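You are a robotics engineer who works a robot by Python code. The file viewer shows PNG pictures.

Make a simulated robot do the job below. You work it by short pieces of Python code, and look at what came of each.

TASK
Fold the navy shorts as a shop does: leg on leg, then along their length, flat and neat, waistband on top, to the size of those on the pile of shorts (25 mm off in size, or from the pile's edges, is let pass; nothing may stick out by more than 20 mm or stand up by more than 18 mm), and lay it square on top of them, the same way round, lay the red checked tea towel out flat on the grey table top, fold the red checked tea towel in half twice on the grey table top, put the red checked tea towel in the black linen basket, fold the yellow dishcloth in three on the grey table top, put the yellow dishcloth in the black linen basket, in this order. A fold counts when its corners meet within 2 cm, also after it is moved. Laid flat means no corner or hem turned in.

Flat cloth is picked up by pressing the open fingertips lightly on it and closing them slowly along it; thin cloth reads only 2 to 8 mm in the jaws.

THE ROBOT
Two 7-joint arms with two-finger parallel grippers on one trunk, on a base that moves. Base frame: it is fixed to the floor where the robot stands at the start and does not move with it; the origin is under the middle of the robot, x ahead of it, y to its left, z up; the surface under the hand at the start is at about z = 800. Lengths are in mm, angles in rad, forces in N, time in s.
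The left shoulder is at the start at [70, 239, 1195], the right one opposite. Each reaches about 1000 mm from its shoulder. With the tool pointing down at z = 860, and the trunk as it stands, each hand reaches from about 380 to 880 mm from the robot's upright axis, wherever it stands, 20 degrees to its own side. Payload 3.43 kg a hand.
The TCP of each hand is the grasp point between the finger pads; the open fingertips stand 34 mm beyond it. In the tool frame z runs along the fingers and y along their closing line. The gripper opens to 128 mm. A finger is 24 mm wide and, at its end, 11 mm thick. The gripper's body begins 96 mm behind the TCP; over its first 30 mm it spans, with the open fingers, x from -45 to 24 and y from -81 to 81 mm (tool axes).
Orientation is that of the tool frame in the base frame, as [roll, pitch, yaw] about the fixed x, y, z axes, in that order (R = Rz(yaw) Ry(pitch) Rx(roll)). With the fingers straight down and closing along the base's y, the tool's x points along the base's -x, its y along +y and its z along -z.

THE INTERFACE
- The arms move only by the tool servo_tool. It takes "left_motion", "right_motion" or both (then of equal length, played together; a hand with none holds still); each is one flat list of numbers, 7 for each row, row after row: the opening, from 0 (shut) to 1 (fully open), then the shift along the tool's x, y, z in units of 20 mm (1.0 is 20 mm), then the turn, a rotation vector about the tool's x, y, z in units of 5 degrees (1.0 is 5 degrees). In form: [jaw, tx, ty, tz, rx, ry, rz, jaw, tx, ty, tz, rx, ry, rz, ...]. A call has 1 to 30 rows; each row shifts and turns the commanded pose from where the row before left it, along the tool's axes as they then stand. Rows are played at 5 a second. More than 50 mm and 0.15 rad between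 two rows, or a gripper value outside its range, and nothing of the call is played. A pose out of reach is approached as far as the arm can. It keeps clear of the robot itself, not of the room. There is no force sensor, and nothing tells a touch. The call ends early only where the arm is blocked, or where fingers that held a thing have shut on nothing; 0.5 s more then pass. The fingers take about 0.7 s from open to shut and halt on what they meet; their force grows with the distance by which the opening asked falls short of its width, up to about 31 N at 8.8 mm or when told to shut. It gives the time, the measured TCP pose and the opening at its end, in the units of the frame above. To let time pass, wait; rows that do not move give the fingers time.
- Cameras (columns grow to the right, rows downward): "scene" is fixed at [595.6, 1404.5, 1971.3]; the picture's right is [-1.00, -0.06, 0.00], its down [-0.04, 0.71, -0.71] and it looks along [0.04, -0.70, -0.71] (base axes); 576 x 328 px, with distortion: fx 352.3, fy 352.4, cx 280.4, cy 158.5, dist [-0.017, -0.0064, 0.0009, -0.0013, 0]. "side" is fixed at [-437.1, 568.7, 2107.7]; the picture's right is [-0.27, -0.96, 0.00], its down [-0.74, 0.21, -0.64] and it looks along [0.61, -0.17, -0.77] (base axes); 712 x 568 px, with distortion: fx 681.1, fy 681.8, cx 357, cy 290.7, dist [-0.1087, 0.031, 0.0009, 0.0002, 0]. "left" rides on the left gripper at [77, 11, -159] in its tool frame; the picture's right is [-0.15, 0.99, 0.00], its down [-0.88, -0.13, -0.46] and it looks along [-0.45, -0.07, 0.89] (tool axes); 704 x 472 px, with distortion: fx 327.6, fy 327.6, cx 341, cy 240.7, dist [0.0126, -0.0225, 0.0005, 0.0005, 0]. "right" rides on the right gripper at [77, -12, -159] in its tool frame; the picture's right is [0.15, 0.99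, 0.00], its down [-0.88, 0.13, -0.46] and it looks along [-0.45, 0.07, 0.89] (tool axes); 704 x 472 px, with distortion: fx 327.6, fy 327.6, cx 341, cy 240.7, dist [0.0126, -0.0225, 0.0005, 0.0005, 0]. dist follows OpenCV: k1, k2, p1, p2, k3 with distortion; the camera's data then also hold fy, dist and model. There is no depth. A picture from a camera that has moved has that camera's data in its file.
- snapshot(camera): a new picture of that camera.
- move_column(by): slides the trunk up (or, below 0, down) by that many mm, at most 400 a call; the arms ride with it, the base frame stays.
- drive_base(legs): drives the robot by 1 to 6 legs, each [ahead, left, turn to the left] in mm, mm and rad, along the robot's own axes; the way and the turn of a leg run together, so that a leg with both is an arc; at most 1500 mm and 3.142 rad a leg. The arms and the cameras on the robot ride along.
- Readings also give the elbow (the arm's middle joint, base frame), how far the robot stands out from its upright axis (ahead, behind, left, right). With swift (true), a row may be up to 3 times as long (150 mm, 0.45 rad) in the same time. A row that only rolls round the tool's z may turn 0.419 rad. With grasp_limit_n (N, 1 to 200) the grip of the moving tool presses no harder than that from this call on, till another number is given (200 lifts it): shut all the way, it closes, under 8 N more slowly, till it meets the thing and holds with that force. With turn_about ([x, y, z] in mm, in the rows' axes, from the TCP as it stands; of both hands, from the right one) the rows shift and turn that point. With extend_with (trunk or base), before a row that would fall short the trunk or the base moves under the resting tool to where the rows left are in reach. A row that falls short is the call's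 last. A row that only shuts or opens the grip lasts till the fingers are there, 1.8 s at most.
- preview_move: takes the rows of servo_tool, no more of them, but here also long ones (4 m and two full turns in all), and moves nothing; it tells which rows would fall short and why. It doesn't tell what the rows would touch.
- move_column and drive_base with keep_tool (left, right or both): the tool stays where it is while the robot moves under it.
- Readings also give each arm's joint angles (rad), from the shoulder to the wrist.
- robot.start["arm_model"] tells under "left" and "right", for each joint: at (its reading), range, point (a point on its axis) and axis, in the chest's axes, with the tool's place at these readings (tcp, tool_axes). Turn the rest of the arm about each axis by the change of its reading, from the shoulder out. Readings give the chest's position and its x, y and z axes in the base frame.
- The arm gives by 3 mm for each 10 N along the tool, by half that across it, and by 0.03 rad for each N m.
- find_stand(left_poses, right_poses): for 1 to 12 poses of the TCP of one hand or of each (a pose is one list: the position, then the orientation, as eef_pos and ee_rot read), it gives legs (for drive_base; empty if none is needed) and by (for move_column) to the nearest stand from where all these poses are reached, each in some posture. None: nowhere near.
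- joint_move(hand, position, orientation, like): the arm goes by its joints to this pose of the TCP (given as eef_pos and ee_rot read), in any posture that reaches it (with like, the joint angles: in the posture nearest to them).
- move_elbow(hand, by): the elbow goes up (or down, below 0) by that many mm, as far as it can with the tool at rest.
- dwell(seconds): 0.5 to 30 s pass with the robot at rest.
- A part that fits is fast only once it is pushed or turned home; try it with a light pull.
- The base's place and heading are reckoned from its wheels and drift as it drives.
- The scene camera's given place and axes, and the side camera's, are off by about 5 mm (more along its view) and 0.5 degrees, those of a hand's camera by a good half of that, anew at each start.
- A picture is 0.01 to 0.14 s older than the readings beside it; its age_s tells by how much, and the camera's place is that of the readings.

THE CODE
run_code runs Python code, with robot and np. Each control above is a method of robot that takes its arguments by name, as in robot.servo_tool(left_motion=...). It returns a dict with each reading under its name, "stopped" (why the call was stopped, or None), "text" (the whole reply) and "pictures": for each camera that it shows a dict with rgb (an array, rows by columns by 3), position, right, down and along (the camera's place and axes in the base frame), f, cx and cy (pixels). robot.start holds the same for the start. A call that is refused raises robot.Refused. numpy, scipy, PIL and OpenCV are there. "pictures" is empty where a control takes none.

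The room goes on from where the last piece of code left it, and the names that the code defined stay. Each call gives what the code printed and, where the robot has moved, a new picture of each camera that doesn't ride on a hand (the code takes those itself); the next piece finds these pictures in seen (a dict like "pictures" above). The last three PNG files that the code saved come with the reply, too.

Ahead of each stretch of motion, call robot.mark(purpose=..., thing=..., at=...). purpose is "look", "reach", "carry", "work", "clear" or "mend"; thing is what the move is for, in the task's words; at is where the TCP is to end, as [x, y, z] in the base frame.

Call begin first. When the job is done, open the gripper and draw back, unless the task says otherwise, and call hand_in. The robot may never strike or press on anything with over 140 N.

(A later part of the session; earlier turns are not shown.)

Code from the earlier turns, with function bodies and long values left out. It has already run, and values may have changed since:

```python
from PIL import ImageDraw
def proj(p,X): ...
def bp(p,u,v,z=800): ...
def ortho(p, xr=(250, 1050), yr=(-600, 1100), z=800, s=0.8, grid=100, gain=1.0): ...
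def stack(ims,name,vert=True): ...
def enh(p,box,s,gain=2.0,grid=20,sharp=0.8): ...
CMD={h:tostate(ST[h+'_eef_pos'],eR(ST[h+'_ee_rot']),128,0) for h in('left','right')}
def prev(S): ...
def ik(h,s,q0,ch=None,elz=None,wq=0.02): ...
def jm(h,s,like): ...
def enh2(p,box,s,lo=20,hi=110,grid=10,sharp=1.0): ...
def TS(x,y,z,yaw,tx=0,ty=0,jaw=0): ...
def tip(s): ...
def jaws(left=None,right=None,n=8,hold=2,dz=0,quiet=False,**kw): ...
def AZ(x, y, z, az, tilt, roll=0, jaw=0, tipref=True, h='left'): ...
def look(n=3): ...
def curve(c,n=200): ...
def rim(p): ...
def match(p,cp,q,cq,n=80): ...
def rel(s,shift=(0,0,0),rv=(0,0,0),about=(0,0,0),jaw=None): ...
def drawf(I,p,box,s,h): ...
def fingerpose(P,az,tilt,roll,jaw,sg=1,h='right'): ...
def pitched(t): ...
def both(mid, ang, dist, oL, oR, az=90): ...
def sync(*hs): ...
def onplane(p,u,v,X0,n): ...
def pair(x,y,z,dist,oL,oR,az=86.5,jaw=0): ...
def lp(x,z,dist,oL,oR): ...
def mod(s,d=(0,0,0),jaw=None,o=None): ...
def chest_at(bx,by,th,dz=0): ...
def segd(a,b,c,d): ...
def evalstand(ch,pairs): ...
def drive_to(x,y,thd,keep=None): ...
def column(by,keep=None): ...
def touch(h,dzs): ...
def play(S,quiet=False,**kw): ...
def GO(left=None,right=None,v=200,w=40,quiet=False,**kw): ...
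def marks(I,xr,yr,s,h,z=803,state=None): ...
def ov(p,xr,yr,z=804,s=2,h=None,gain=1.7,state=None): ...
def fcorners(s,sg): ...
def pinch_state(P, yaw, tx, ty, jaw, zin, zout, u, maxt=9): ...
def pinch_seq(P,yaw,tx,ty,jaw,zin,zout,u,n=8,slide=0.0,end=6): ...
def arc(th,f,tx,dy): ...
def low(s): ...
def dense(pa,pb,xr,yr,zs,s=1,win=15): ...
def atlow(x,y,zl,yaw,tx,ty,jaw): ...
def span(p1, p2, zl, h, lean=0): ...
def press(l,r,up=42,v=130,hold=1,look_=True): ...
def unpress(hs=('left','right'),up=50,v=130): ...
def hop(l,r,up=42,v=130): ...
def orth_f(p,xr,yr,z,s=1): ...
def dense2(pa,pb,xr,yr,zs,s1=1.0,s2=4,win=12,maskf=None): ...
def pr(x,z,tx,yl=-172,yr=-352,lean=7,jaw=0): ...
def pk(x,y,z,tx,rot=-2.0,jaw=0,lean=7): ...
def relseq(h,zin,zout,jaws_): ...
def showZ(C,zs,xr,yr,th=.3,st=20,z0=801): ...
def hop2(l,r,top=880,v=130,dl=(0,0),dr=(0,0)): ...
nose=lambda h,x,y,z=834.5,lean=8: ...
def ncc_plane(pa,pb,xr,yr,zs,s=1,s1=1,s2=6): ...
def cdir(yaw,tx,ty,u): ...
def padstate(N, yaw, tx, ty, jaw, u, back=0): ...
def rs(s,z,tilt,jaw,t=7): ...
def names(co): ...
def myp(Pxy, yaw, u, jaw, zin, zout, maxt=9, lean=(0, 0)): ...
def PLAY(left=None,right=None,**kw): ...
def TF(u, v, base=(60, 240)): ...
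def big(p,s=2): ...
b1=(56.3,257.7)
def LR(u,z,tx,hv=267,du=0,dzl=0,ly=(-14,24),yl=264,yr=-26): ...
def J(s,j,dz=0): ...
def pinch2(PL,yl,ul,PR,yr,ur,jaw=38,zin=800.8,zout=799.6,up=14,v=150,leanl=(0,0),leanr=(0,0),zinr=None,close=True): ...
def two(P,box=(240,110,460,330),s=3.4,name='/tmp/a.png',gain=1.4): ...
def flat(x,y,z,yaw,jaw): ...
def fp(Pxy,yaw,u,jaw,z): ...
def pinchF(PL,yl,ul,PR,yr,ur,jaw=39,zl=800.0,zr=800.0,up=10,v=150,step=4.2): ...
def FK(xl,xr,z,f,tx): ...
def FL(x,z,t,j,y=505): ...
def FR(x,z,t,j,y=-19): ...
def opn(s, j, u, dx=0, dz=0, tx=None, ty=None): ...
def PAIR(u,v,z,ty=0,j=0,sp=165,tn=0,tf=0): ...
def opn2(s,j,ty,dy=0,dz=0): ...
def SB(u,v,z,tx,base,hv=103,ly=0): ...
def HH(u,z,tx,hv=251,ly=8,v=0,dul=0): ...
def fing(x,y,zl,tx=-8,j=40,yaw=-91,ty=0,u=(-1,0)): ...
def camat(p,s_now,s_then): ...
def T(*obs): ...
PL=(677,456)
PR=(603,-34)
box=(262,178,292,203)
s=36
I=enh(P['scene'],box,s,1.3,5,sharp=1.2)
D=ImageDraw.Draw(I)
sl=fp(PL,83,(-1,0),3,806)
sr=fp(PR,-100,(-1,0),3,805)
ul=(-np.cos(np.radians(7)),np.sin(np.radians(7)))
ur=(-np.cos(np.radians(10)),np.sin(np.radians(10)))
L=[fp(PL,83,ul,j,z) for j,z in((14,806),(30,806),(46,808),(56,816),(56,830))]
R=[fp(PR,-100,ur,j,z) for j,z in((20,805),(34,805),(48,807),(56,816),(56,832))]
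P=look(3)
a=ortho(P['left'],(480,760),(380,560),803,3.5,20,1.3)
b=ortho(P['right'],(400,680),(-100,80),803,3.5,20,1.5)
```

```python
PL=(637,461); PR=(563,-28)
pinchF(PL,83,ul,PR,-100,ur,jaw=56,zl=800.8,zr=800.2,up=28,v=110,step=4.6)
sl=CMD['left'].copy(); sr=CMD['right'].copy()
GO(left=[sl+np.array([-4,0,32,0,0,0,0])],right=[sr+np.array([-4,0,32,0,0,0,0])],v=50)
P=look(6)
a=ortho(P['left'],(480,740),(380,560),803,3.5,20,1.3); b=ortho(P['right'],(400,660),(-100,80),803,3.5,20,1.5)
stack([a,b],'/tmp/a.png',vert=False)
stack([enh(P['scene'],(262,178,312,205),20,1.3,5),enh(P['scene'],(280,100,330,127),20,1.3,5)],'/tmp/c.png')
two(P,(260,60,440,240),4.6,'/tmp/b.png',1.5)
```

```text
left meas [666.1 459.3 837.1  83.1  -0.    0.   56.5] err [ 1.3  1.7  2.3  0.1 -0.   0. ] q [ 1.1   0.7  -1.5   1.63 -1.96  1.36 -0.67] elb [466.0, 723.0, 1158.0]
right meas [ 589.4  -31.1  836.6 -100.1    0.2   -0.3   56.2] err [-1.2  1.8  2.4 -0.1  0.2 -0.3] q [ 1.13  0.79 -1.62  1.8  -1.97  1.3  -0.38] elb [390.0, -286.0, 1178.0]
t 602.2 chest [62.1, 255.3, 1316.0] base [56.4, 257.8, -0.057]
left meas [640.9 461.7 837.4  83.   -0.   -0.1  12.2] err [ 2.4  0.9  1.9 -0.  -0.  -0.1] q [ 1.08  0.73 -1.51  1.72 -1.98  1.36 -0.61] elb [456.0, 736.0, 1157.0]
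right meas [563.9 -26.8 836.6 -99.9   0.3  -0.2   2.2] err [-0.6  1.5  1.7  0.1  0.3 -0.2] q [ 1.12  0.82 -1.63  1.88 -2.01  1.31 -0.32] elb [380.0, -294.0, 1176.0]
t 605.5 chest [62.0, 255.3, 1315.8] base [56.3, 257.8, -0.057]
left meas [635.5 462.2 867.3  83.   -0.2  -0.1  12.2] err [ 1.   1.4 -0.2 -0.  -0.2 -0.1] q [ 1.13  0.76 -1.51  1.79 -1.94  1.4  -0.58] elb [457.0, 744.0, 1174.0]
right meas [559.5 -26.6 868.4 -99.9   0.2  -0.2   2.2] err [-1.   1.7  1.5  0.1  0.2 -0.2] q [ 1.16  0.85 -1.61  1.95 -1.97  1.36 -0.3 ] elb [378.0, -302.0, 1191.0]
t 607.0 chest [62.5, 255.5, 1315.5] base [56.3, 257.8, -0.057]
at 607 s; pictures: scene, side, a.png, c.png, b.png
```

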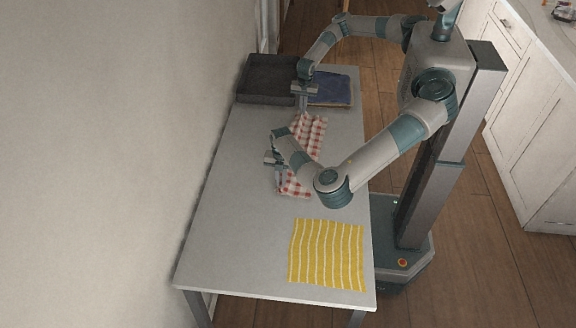

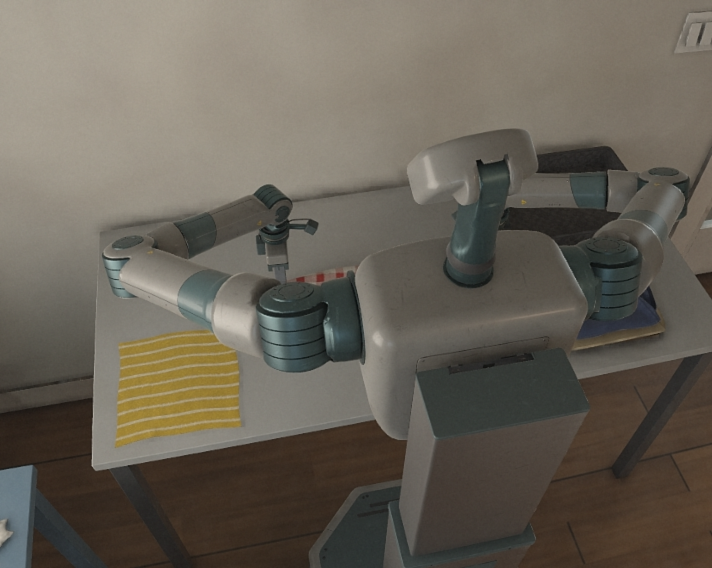

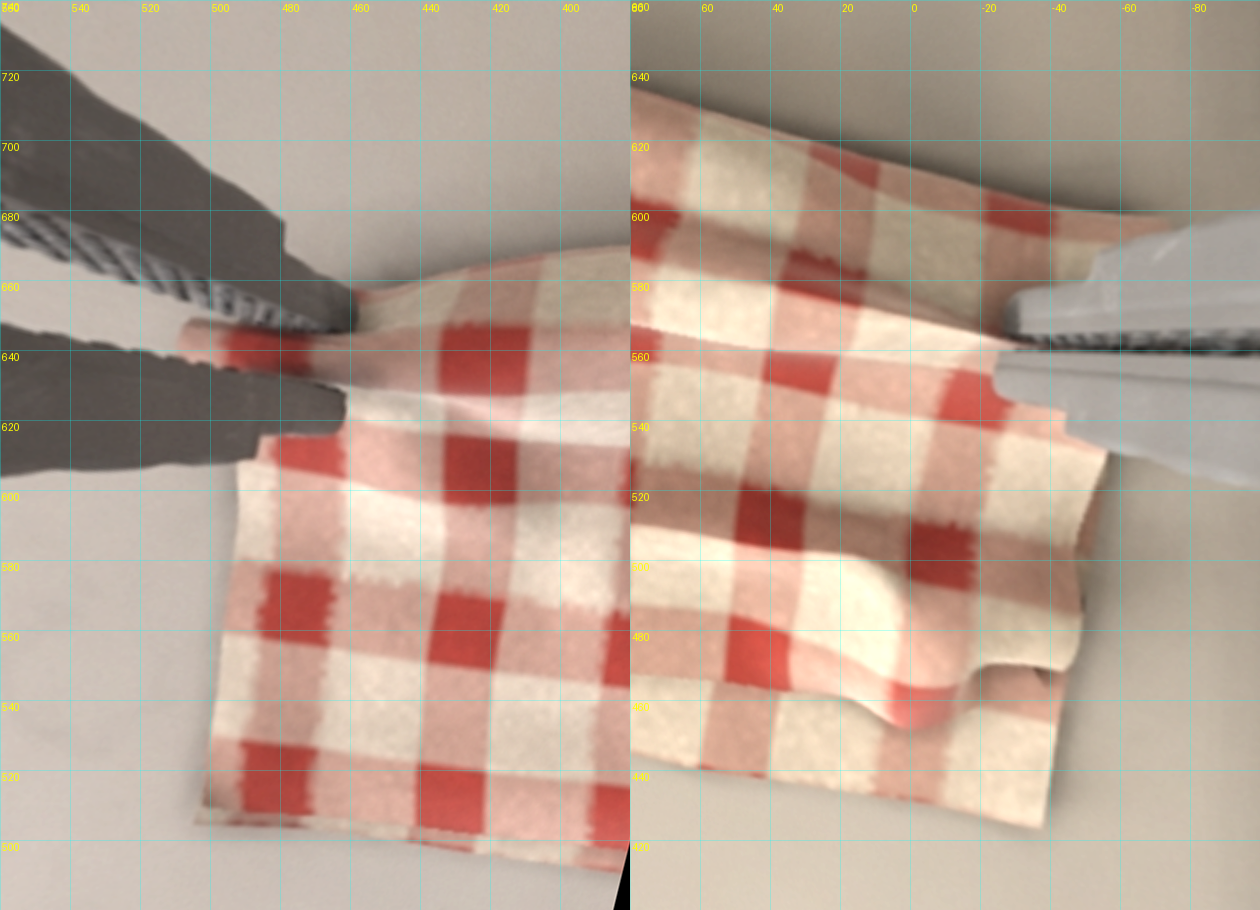

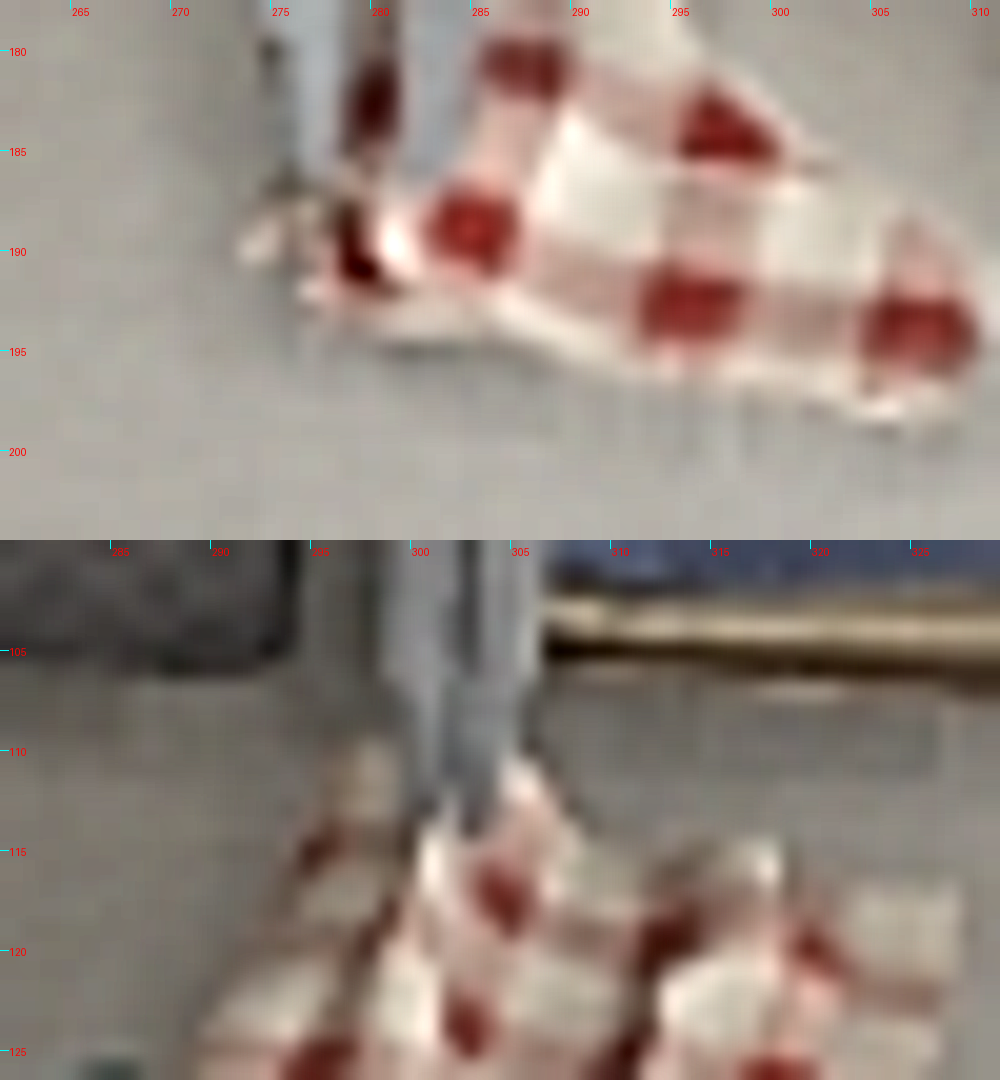

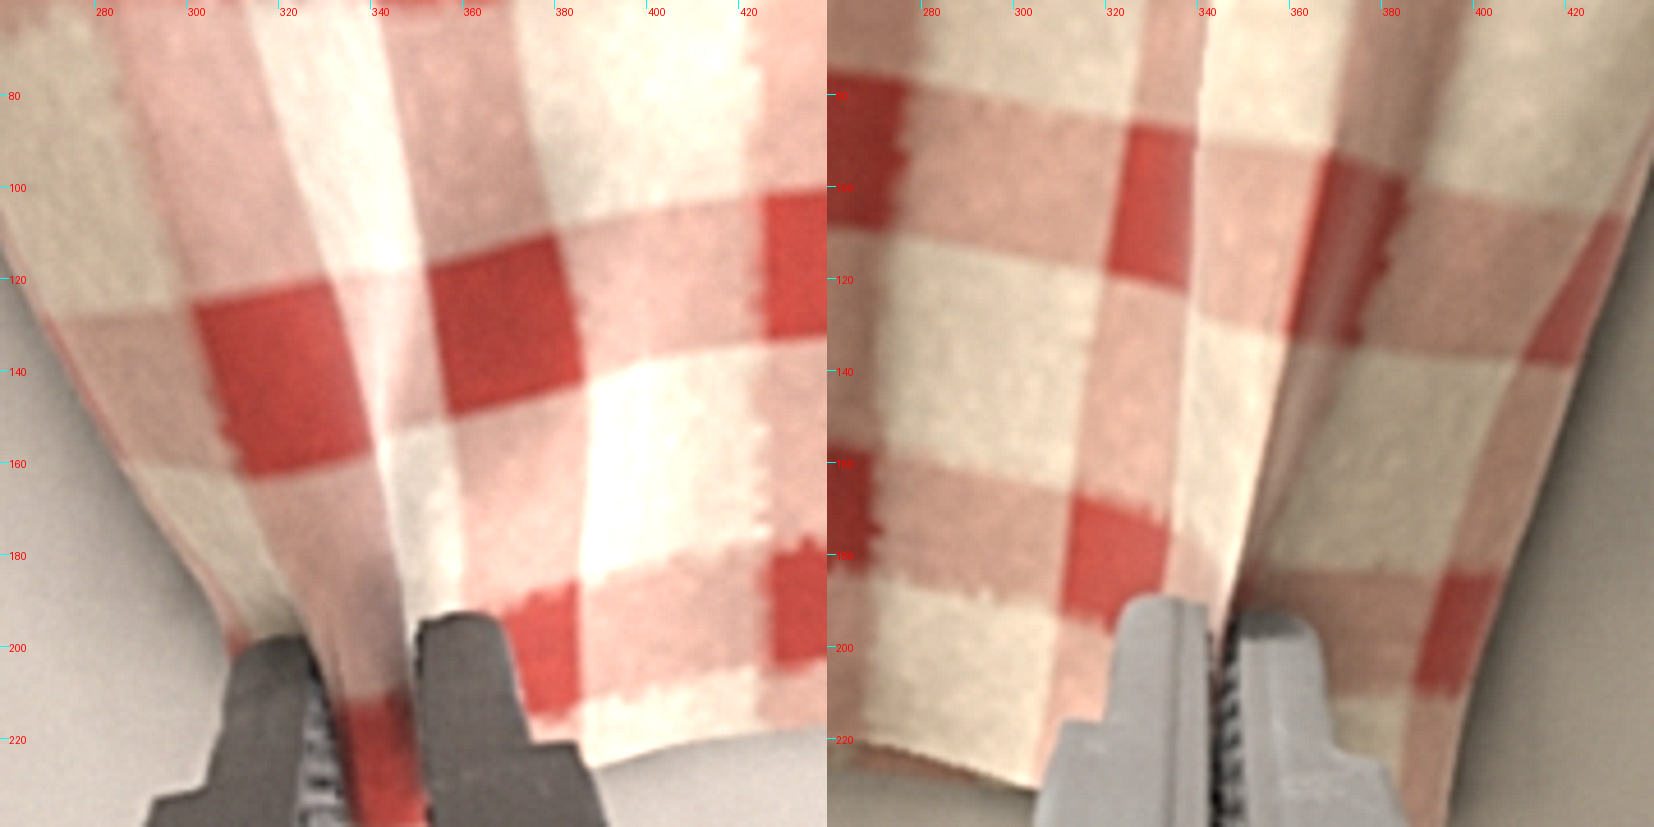

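```python
robot.mark(purpose="clear",thing="red checked tea towel",at=[680,456,880])
def rel(P0,yaw,u,js,zs,txs,dxs):
    out=[]
    for j,z,tx,dx in zip(js,zs,txs,dxs):
        N=(P0[0]-u[0]*dx,P0[1]-u[1]*dx,820)
        s=padstate(N,yaw,tx,0,max(j,2),(-u[0],-u[1])); s[6]=j; s[2]+=z-low(s); out.append(s)
    return out
js=[0,0,16,34,54,70,70]; zs=[829,823,822,822,824,832,846]; txs=[4,9,12,12,12,9,4]; dxs=[-2,0,1,2,3,4,4]
PLAY(left=rel(PL,83,ul,js,zs,txs,dxs),right=rel(PR,-100,ur,js,zs,txs,dxs))
P=look(3)
a=ortho(P['left'],(480,760),(380,560),803,3.5,20,1.3); b=ortho(P['right'],(400,680),(-100,80),803,3.5,20,1.5)
stack([a,b],'/tmp/a.png',vert=False)
enh(P['scene'],(245,95,345,205),8,1.3,0).save('/tmp/c.png')
```

```text
left meas [674.3 457.6 883.3  83.    4.    0.   69.8] err [ 1.   1.4 -0.  -0.   0.   0. ] q [ 1.16  0.73 -1.5   1.73 -1.98  1.39 -0.61] elb [468.0, 735.0, 1182.0]
right meas [598.  -33.6 884.3 -99.9   4.2   0.2  69.8] err [-1.   1.2  1.   0.1  0.2  0.2] q [ 1.2   0.84 -1.6   1.9  -1.98  1.32 -0.34] elb [384.0, -301.0, 1202.0]
t 609.0 chest [62.8, 255.2, 1316.7] base [56.4, 257.8, -0.057]
at 609 s; pictures: scene, side, a.png, c.png
```

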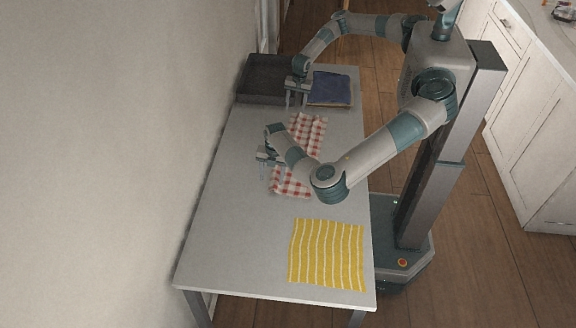

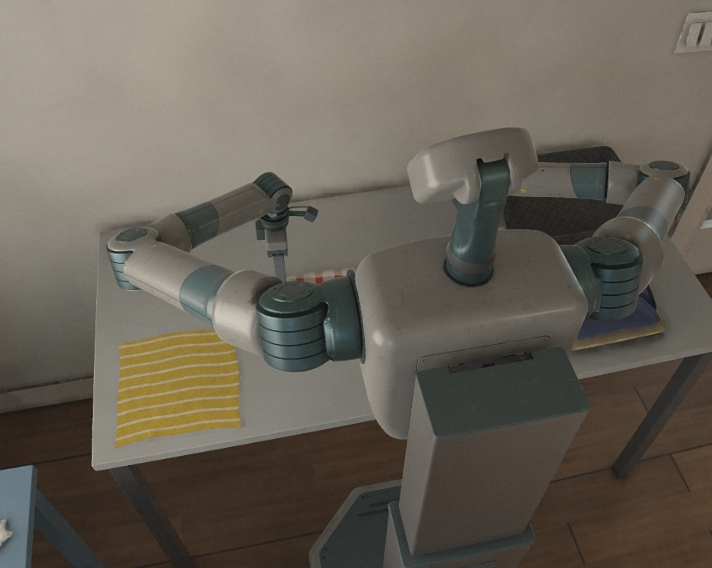

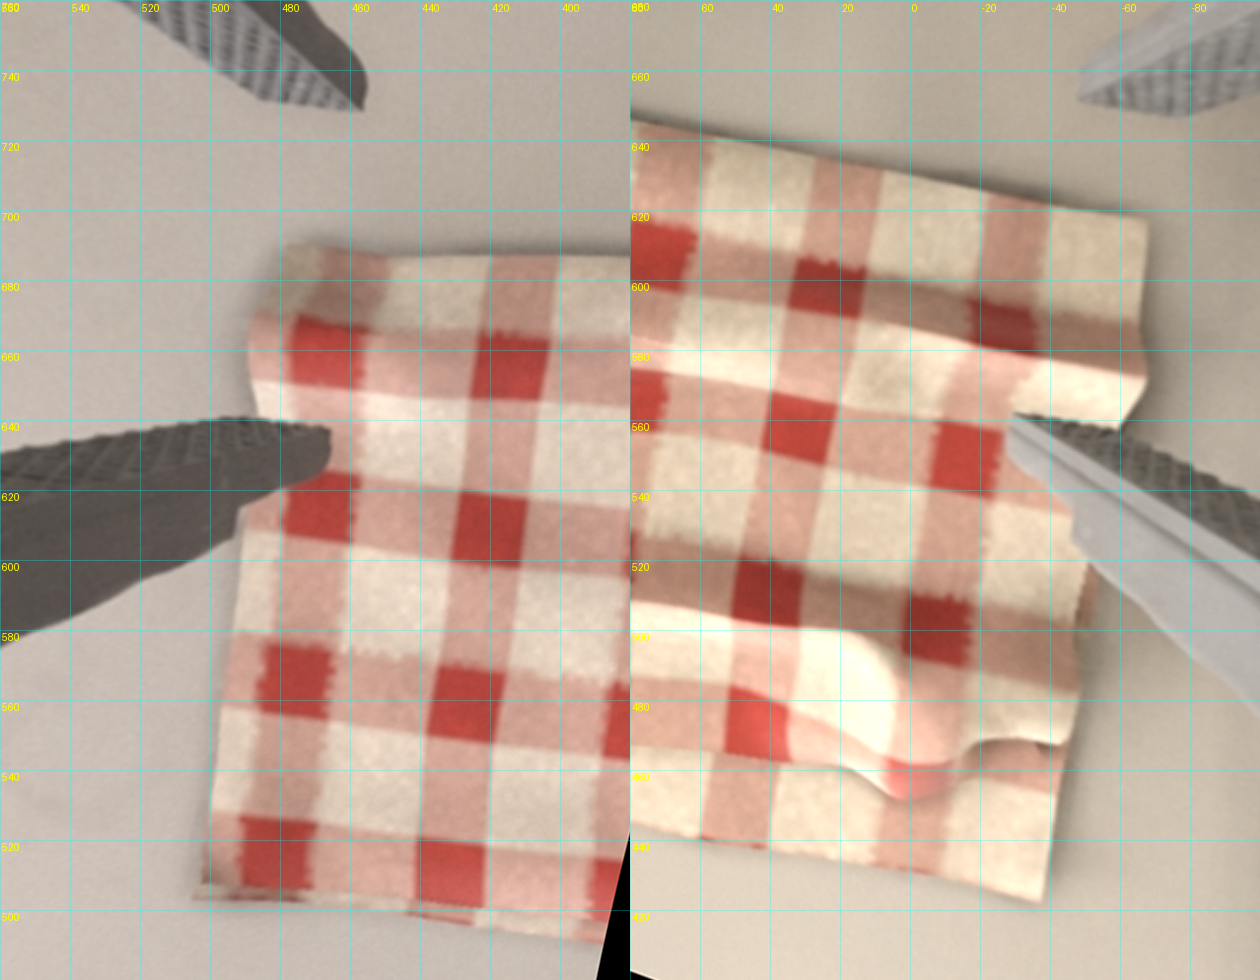

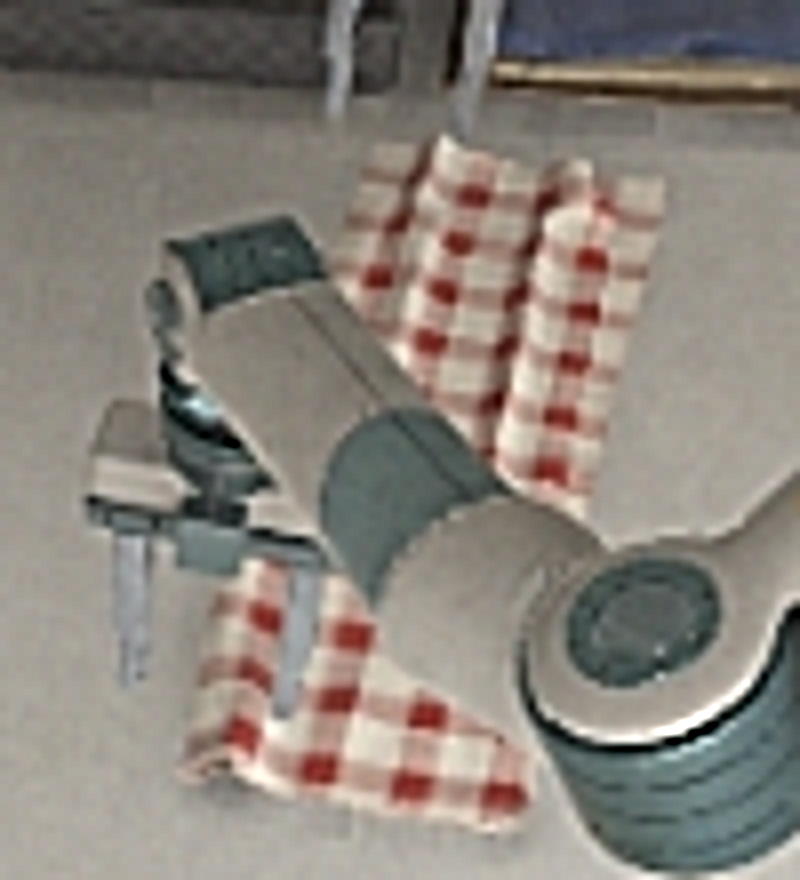

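```python
robot.mark(purpose="reach",thing="red checked tea towel",at=[478,226,890])
L=[TS(672,370,868,125,2,0,62),TS(662,222,858,172,0,0,52)]
R=[TS(530,90,868,-55,2,0,62),TS(478,222,858,-8,0,0,52)]
GO(left=L,right=R,v=200,w=65)
P=look(3)
a=ortho(P['left'],(440,720),(60,400),803,2.6,20,1.3); b=ortho(P['right'],(440,720),(60,400),803,2.6,20,1.3)
stack([a,b],'/tmp/a.png',vert=False)
stack([big(P['left'],1.3),big(P['right'],1.3)],'/tmp/b.png',vert=False)
print(P['left']['position'],P['right']['position'])
```

```text
left meas [663.6 223.3 891.7 172.1  -0.3   0.1  51.1] err [ 1.6  1.3 -0.3  0.1 -0.3  0.1] q [ 1.08  0.22 -1.32  1.48 -2.07  1.65  1.1 ] elb [521.0, 532.0, 1121.0]
right meas [477.3 223.9 892.5  -8.2  -0.   -0.2  53.6] err [-0.7  1.9  0.5 -0.2 -0.  -0.2] q [ 1.29  0.3  -1.81  2.06 -1.97  1.43 -1.23] elb [508.0, -105.0, 1193.0]
t 612.2 chest [63.1, 255.4, 1315.8] base [56.3, 257.8, -0.057]
[ 739.92  200.21 1045.33] [ 400.11  224.09 1050.61]
at 612 s; pictures: scene, side, a.png, b.png
```

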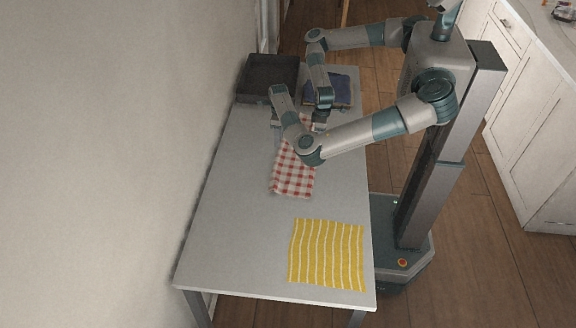

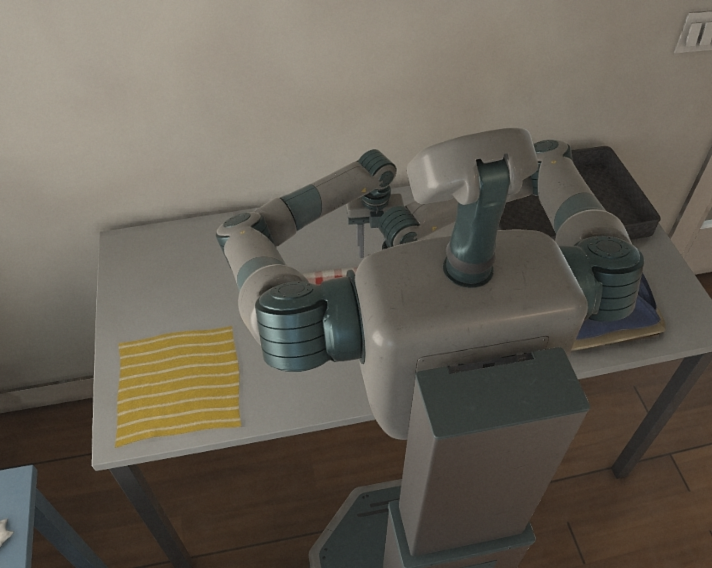

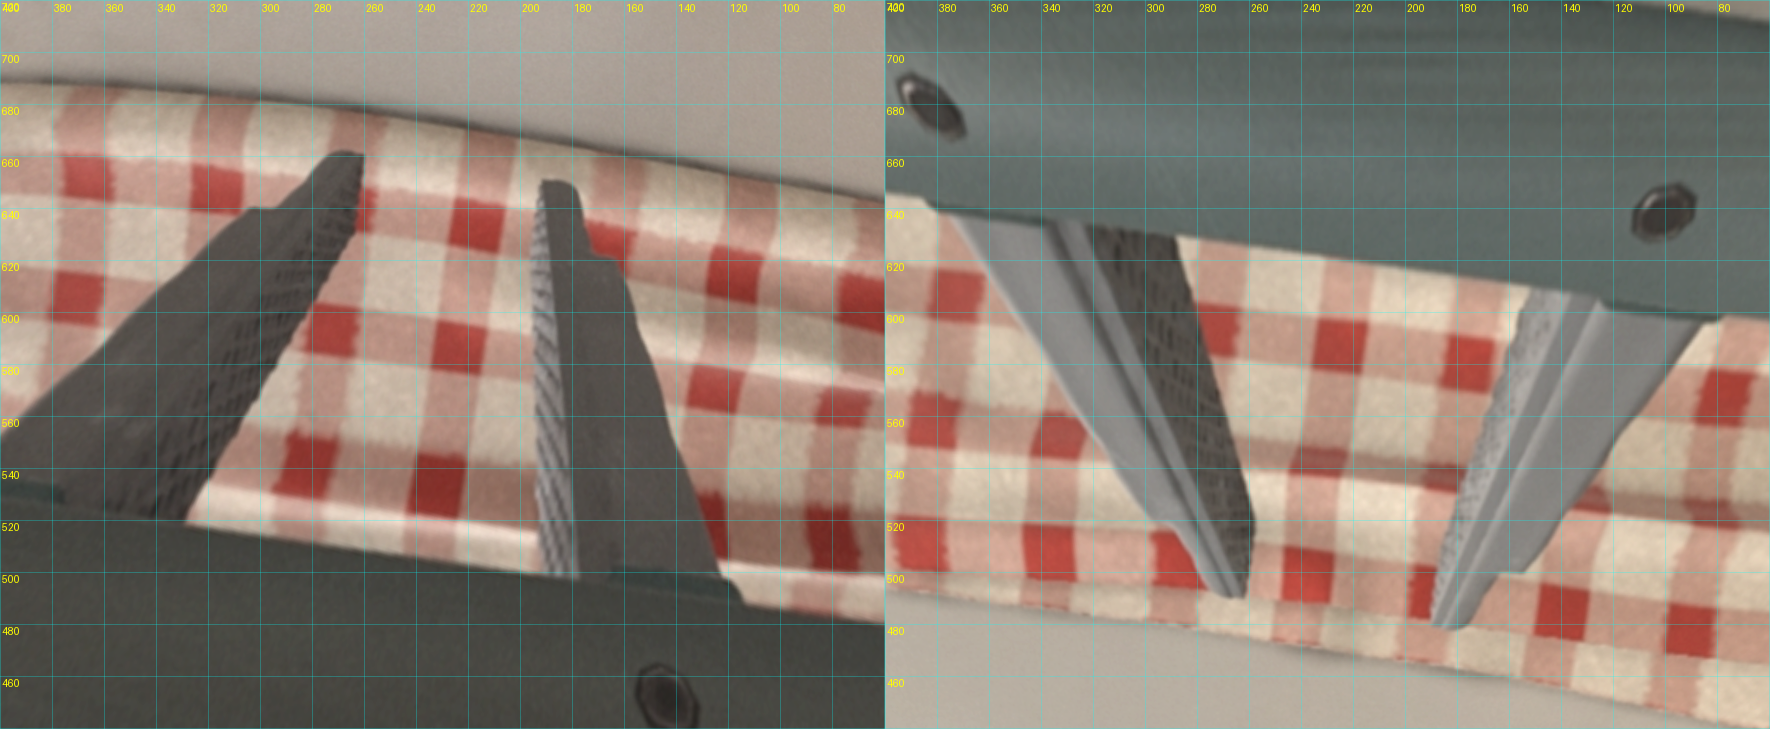

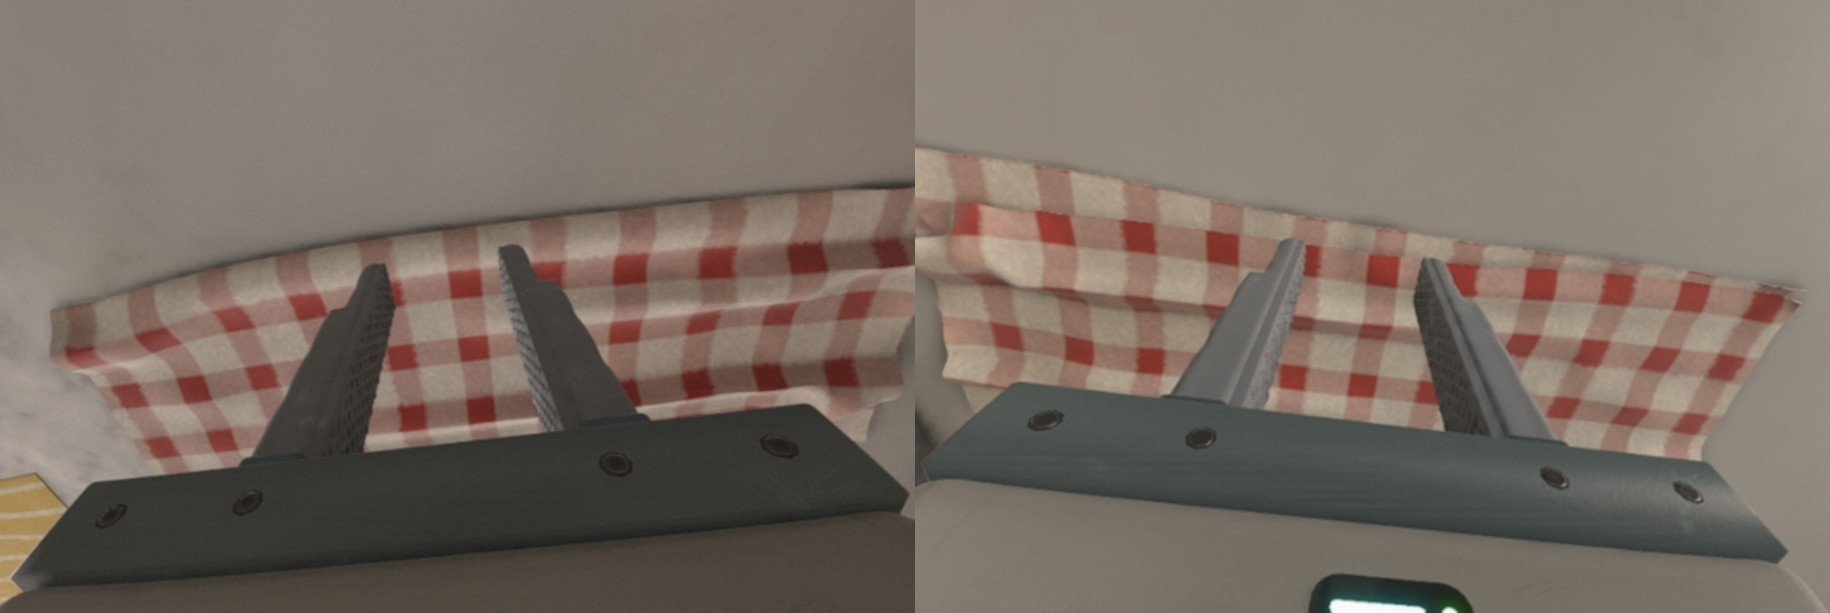

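```python
robot.mark(purpose="reach",thing="red checked tea towel",at=[472,233,835])
def MP(j,dz=0): return atlow(651.5,205.2,800.6+dz,171.2,0,0,j),atlow(471.5,233,799.8+dz,-8.8,0,0,j)
a,b=MP(52,14); GO(left=[a],right=[b],v=110,quiet=True)
a,b=MP(52); GO(left=[a],right=[b],v=35)
S=[MP(j) for j in np.linspace(52,3,12)[1:]]+[MP(0,0.7)]
PLAY(left=[a for a,b in S],right=[b for a,b in S])
robot.mark(purpose="work",thing="red checked tea towel",at=[472,233,870])
S=[MP(0,z) for z in(3,8,16,25,33,38)]
PLAY(left=[a for a,b in S],right=[b for a,b in S])
P=look(3)
stack([big(P['left'],1.3),big(P['right'],1.3)],'/tmp/b.png',vert=False)
two(P,(230,100,470,300),3.6,'/tmp/a.png',1.4)
```

```text
left meas [652.7 206.7 836.7 171.5   0.2   0.1  51.1] err [1.2 1.5 2.1 0.3 0.2 0.1] q [ 1.01  0.18 -1.37  1.4  -2.13  1.56  1.08] elb [508.0, 514.0, 1095.0]
right meas [470.5 234.4 835.7  -8.7  -0.   -0.1  50.8] err [-1.   1.4  1.9  0.1 -0.  -0.1] q [ 1.2   0.27 -1.87  1.97 -2.07  1.38 -1.23] elb [498.0, -92.0, 1155.0]
t 614.8 chest [62.2, 255.4, 1316.0] base [56.3, 257.8, -0.057]
left meas [653.1 206.4 836.7 171.4  -0.   -0.    4. ] err [ 1.6  1.2  1.4  0.2 -0.  -0. ] q [ 1.01  0.18 -1.37  1.4  -2.13  1.56  1.07] elb [509.0, 514.0, 1096.0]
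right meas [470.5 234.6 835.9  -8.9  -0.2   0.    2.5] err [-1.   1.6  1.4 -0.1 -0.2  0. ] q [ 1.2   0.27 -1.86  1.97 -2.06  1.37 -1.23] elb [498.0, -92.0, 1155.0]
t 632.8 chest [62.3, 255.3, 1315.9] base [56.3, 257.8, -0.057]
left meas [653.  207.  872.5 171.5  -0.1  -0.    3.6] err [ 1.5  1.8 -0.1  0.3 -0.1 -0. ] q [ 1.05  0.19 -1.34  1.46 -2.09  1.62  1.11] elb [517.0, 519.0, 1111.0]
right meas [470.4 234.4 872.3  -8.9  -0.2   0.1   2.5] err [-1.1  1.4  0.5 -0.1 -0.2  0.1] q [ 1.25  0.27 -1.83  2.03 -2.    1.42 -1.21] elb [505.0, -95.0, 1176.0]
t 634.5 chest [63.1, 255.4, 1315.8] base [56.3, 257.8, -0.057]
at 635 s; pictures: scene, side, b.png, a.png
```

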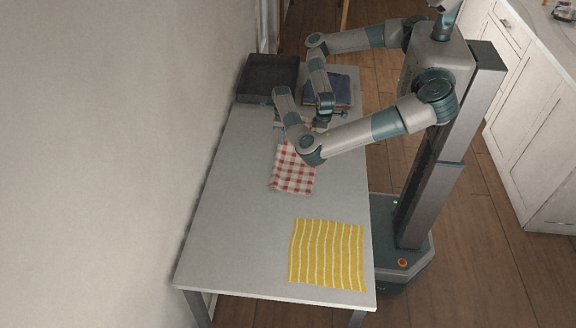

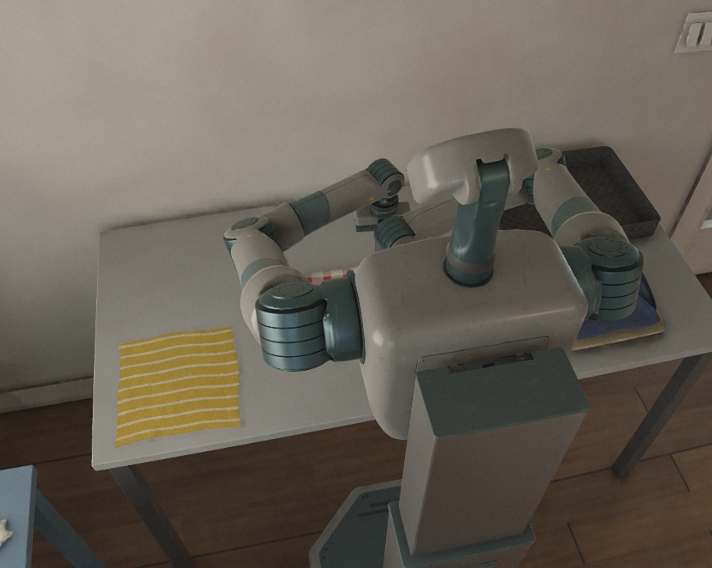

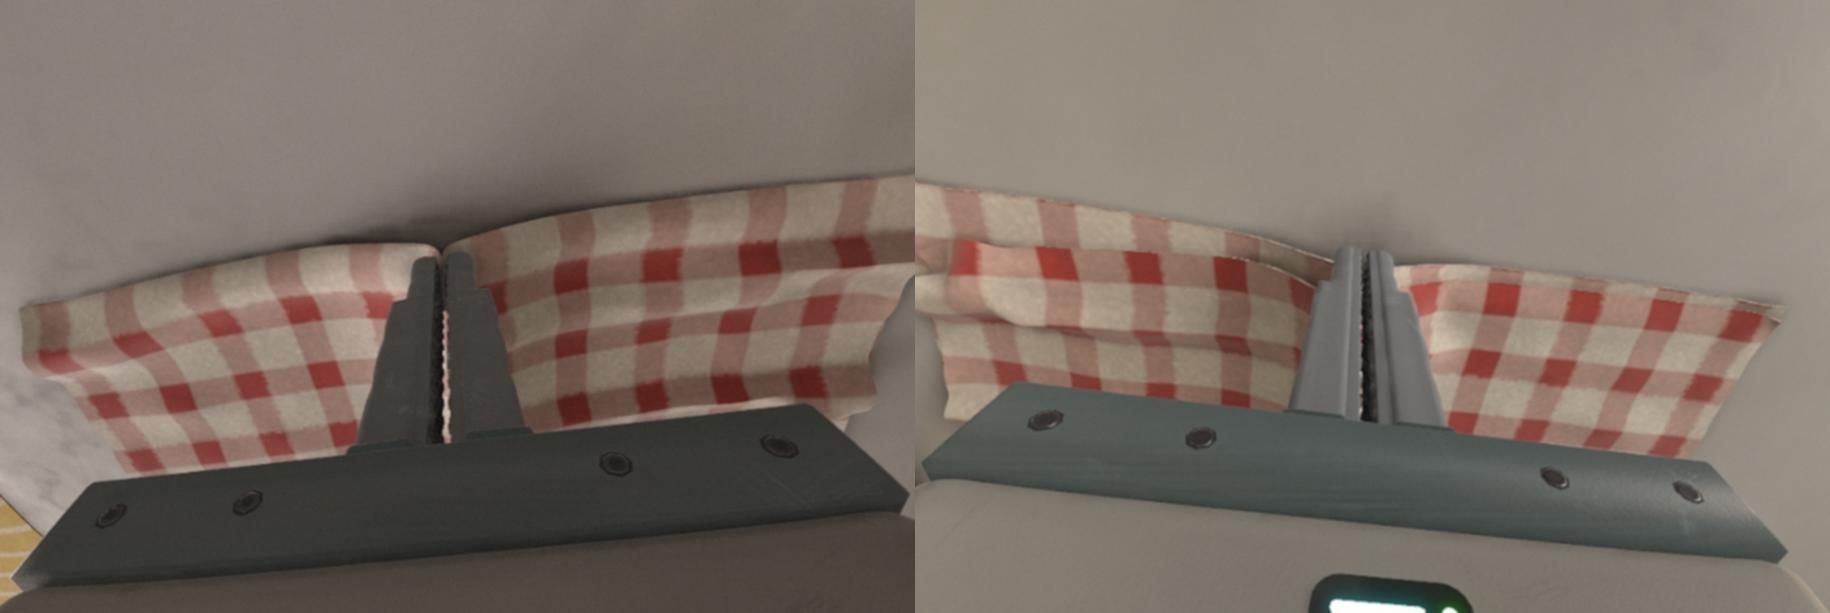

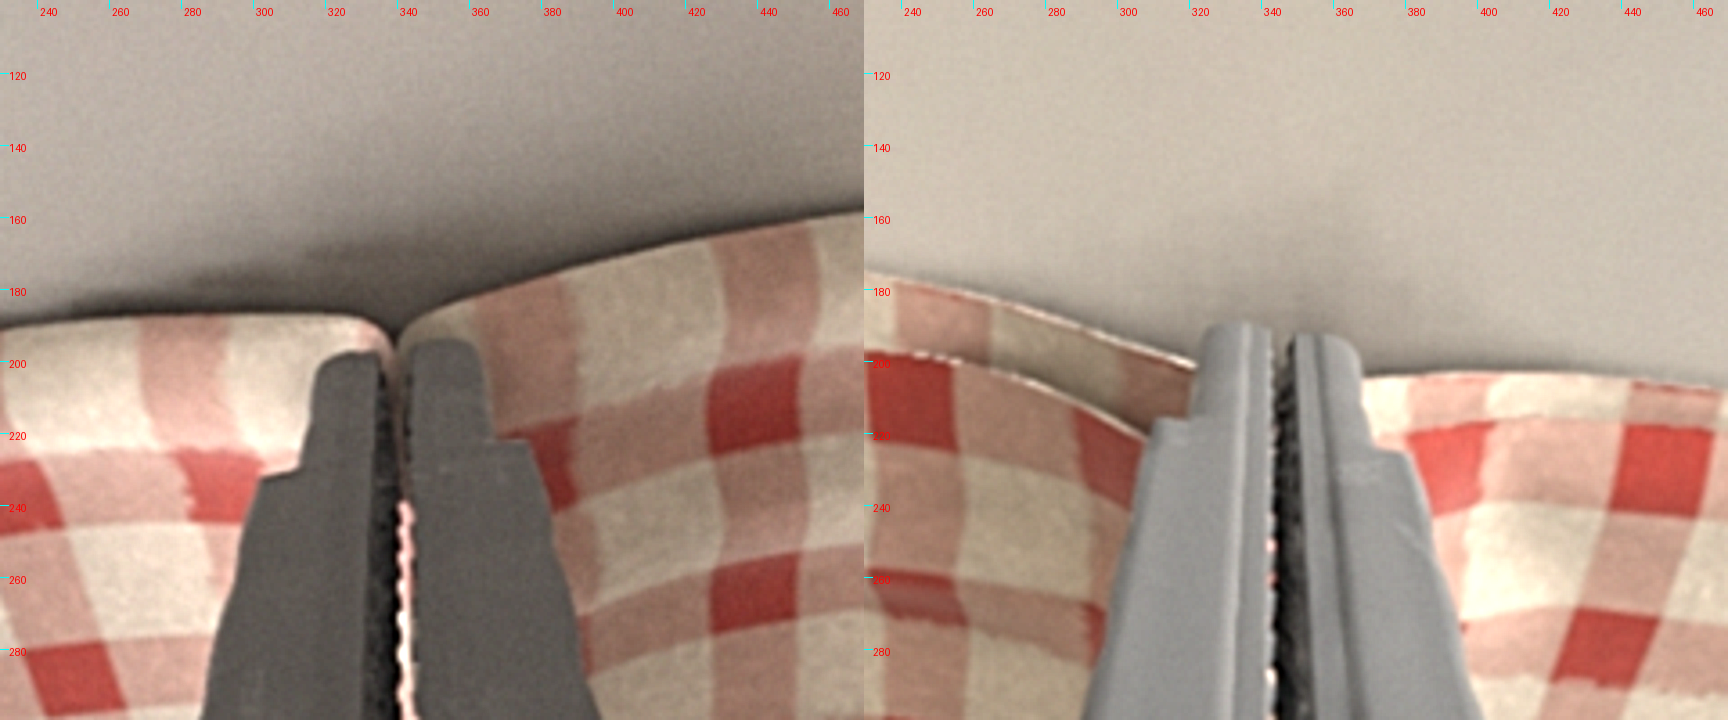

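```python
sp=float(np.linalg.norm((tip(CMD['left'])-tip(CMD['right']))[:2])); print(sp)
robot.mark(purpose="work",thing="red checked tea towel",at=[*TF(470,-215,b1),1122])
def PR2(x,y,z,deg,ty=0,sp=sp,j=0):
    c,s=np.cos(np.radians(deg)),np.sin(np.radians(deg))
    return TS(x+sp*c,y+sp*s,z,180+deg,0,ty,j),TS(x,y,z,deg,0,ty,j)
K=[PR2(476,222,915,-8),PR2(492,150,1025,-5.5),PR2(*TF(470,-215,b1),1092,-3.4,-5)]
GO(left=[a for a,b in K],right=[b for a,b in K],v=150,w=40)
P=look(4)
stack([big(P['left'],1.3),big(P['right'],1.3)],'/tmp/b.png',vert=False)
stack([enh(P['scene'],(240,50,350,150),8,1.4,10),enh(P['side'],(440,170,560,270),8,1.6,10)],'/tmp/a.png',vert=False)
```

```text
182.13412640139686
left meas [ 695.6    8.6 1125.3  176.7   -0.    -5.     3.6] err [ 1.1  1.2 -0.6  0.1 -0.  -0. ] q [ 1.51 -0.26 -1.28  0.91 -1.78  1.69  1.14] elb [538.0, 328.0, 1303.0]
right meas [ 511.7   19.6 1126.2   -3.5    0.1   -5.1    2.5] err [-1.   1.4  0.3 -0.1  0.1 -0.1] q [ 1.68  0.78 -1.56  2.26 -1.47  1.68 -1.66] elb [422.0, -284.0, 1353.0]
t 638.5 chest [63.2, 253.3, 1316.5] base [56.3, 257.8, -0.057]
at 639 s; pictures: scene, side, b.png, a.png
```

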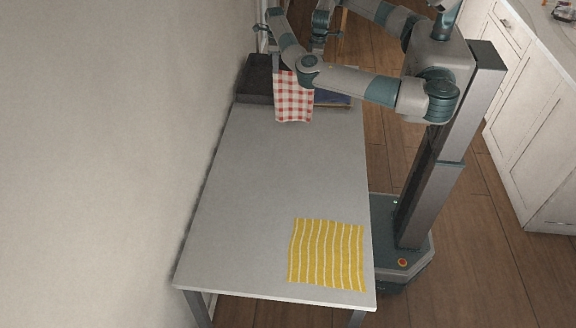

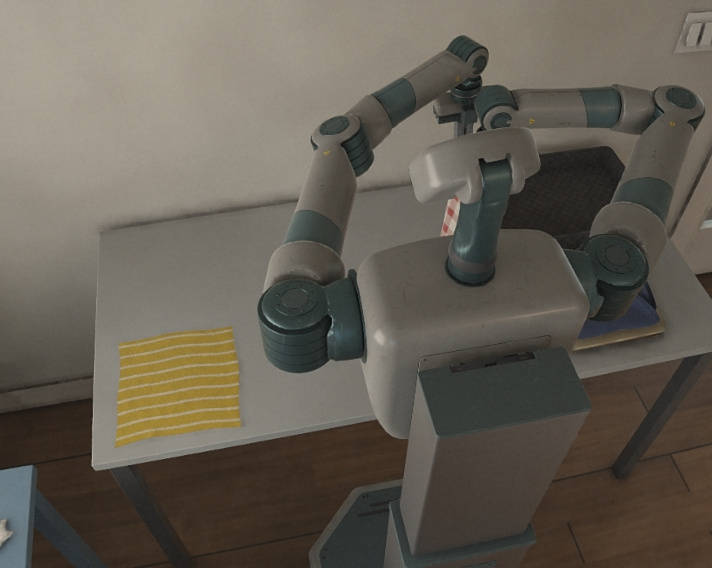

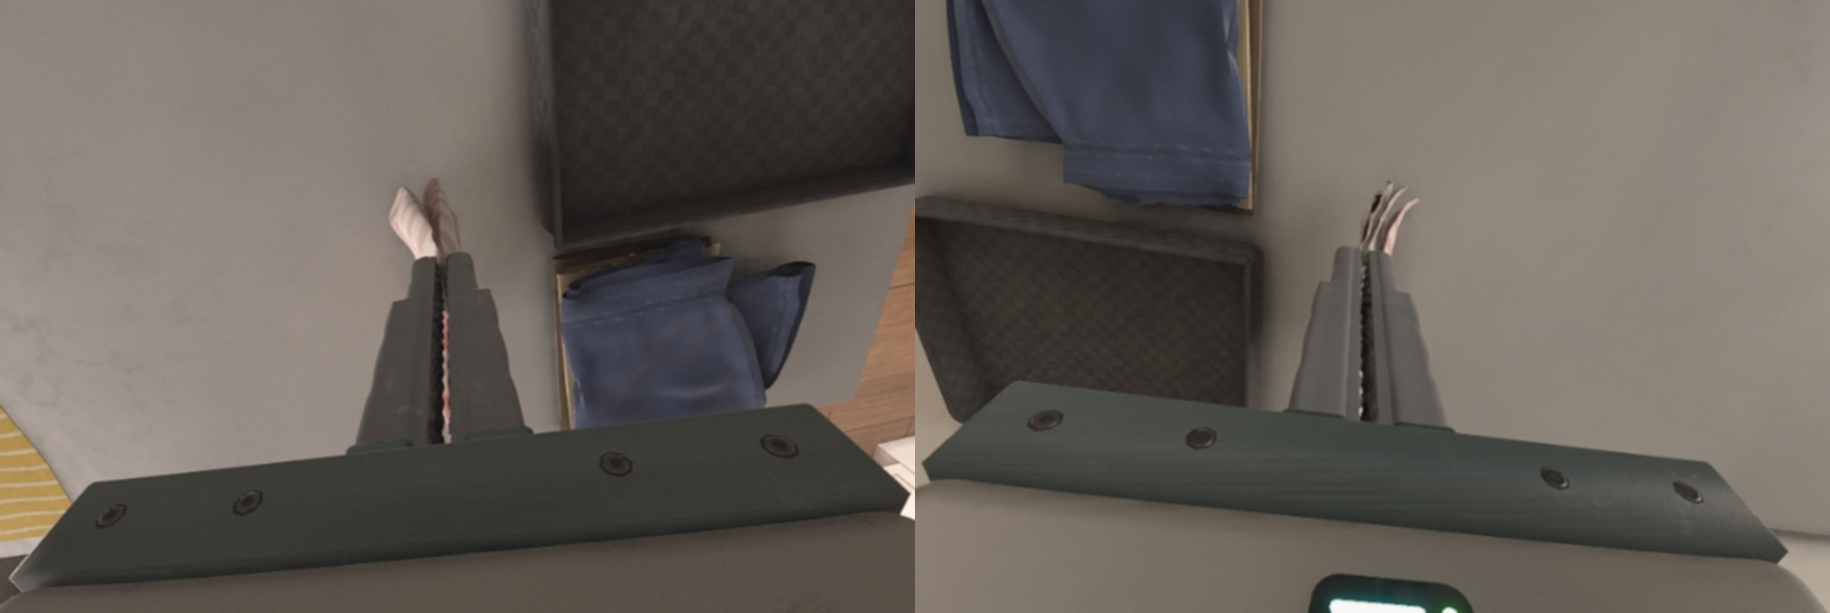

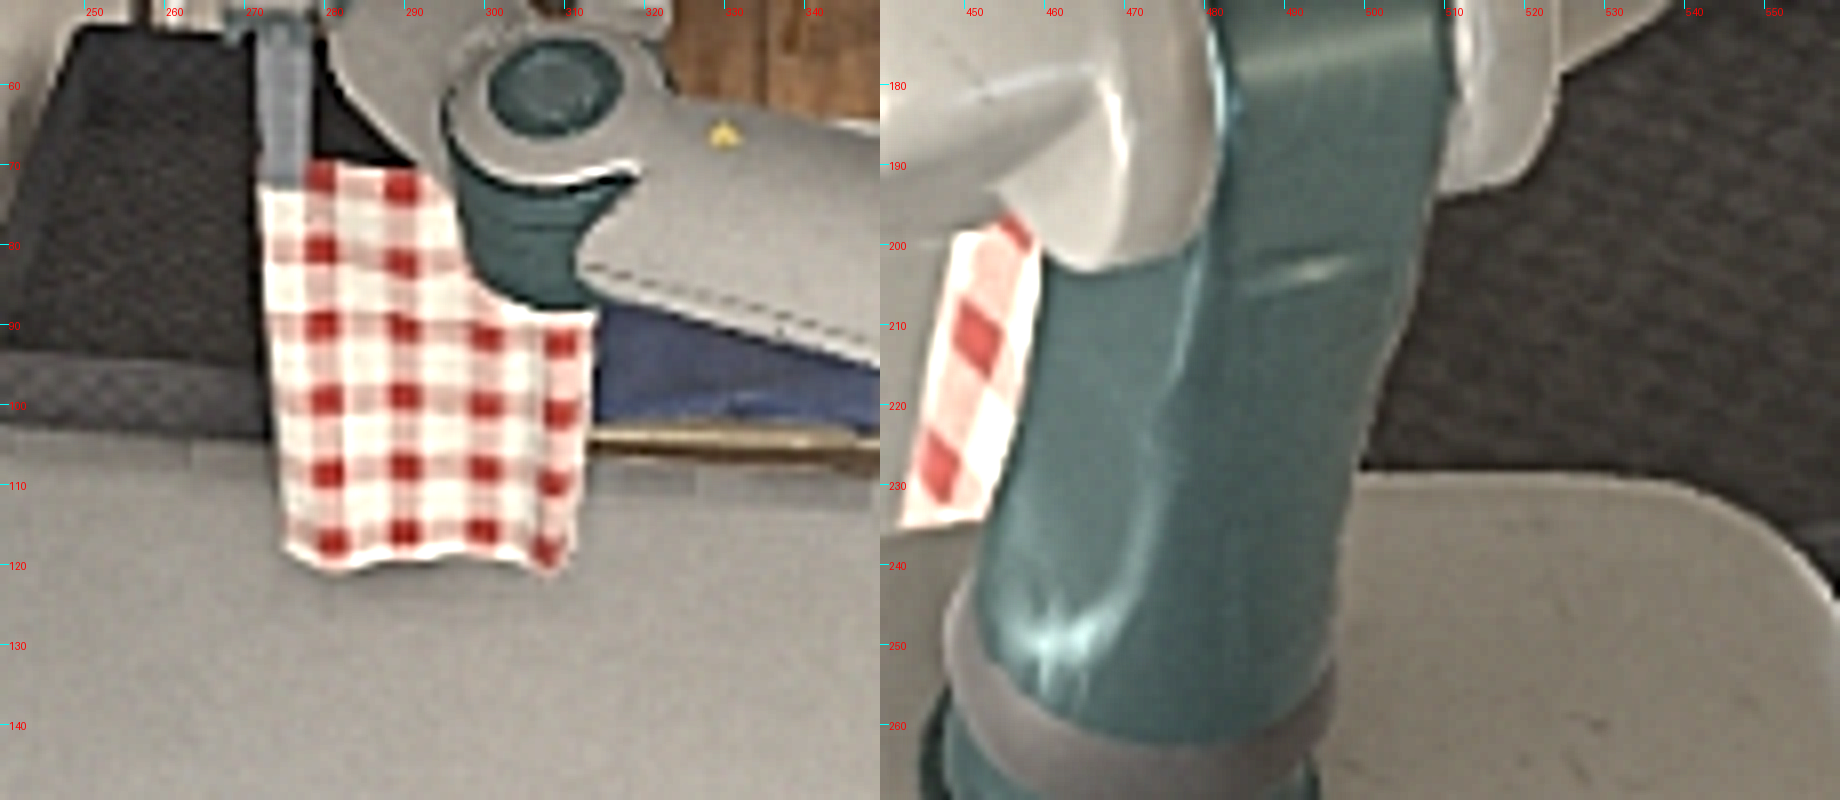

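```python
P=look(8)
stack([enh(P['left'],(285,125,375,215),9,1.5,10),enh(P['right'],(320,125,410,215),9,1.7,10)],'/tmp/a.png',vert=False)
for (u,v) in [(364,139),(378,143),(387,153),(355,147)]:
    print(np.round(bp(P['right'],u,v,845),1))
```

```text
[510.8  23.  845. ]
[514.   41.6 845. ]
[525.5  55.  845. ]
[522.1  12.4 845. ]
at 641 s; pictures: a.png
```

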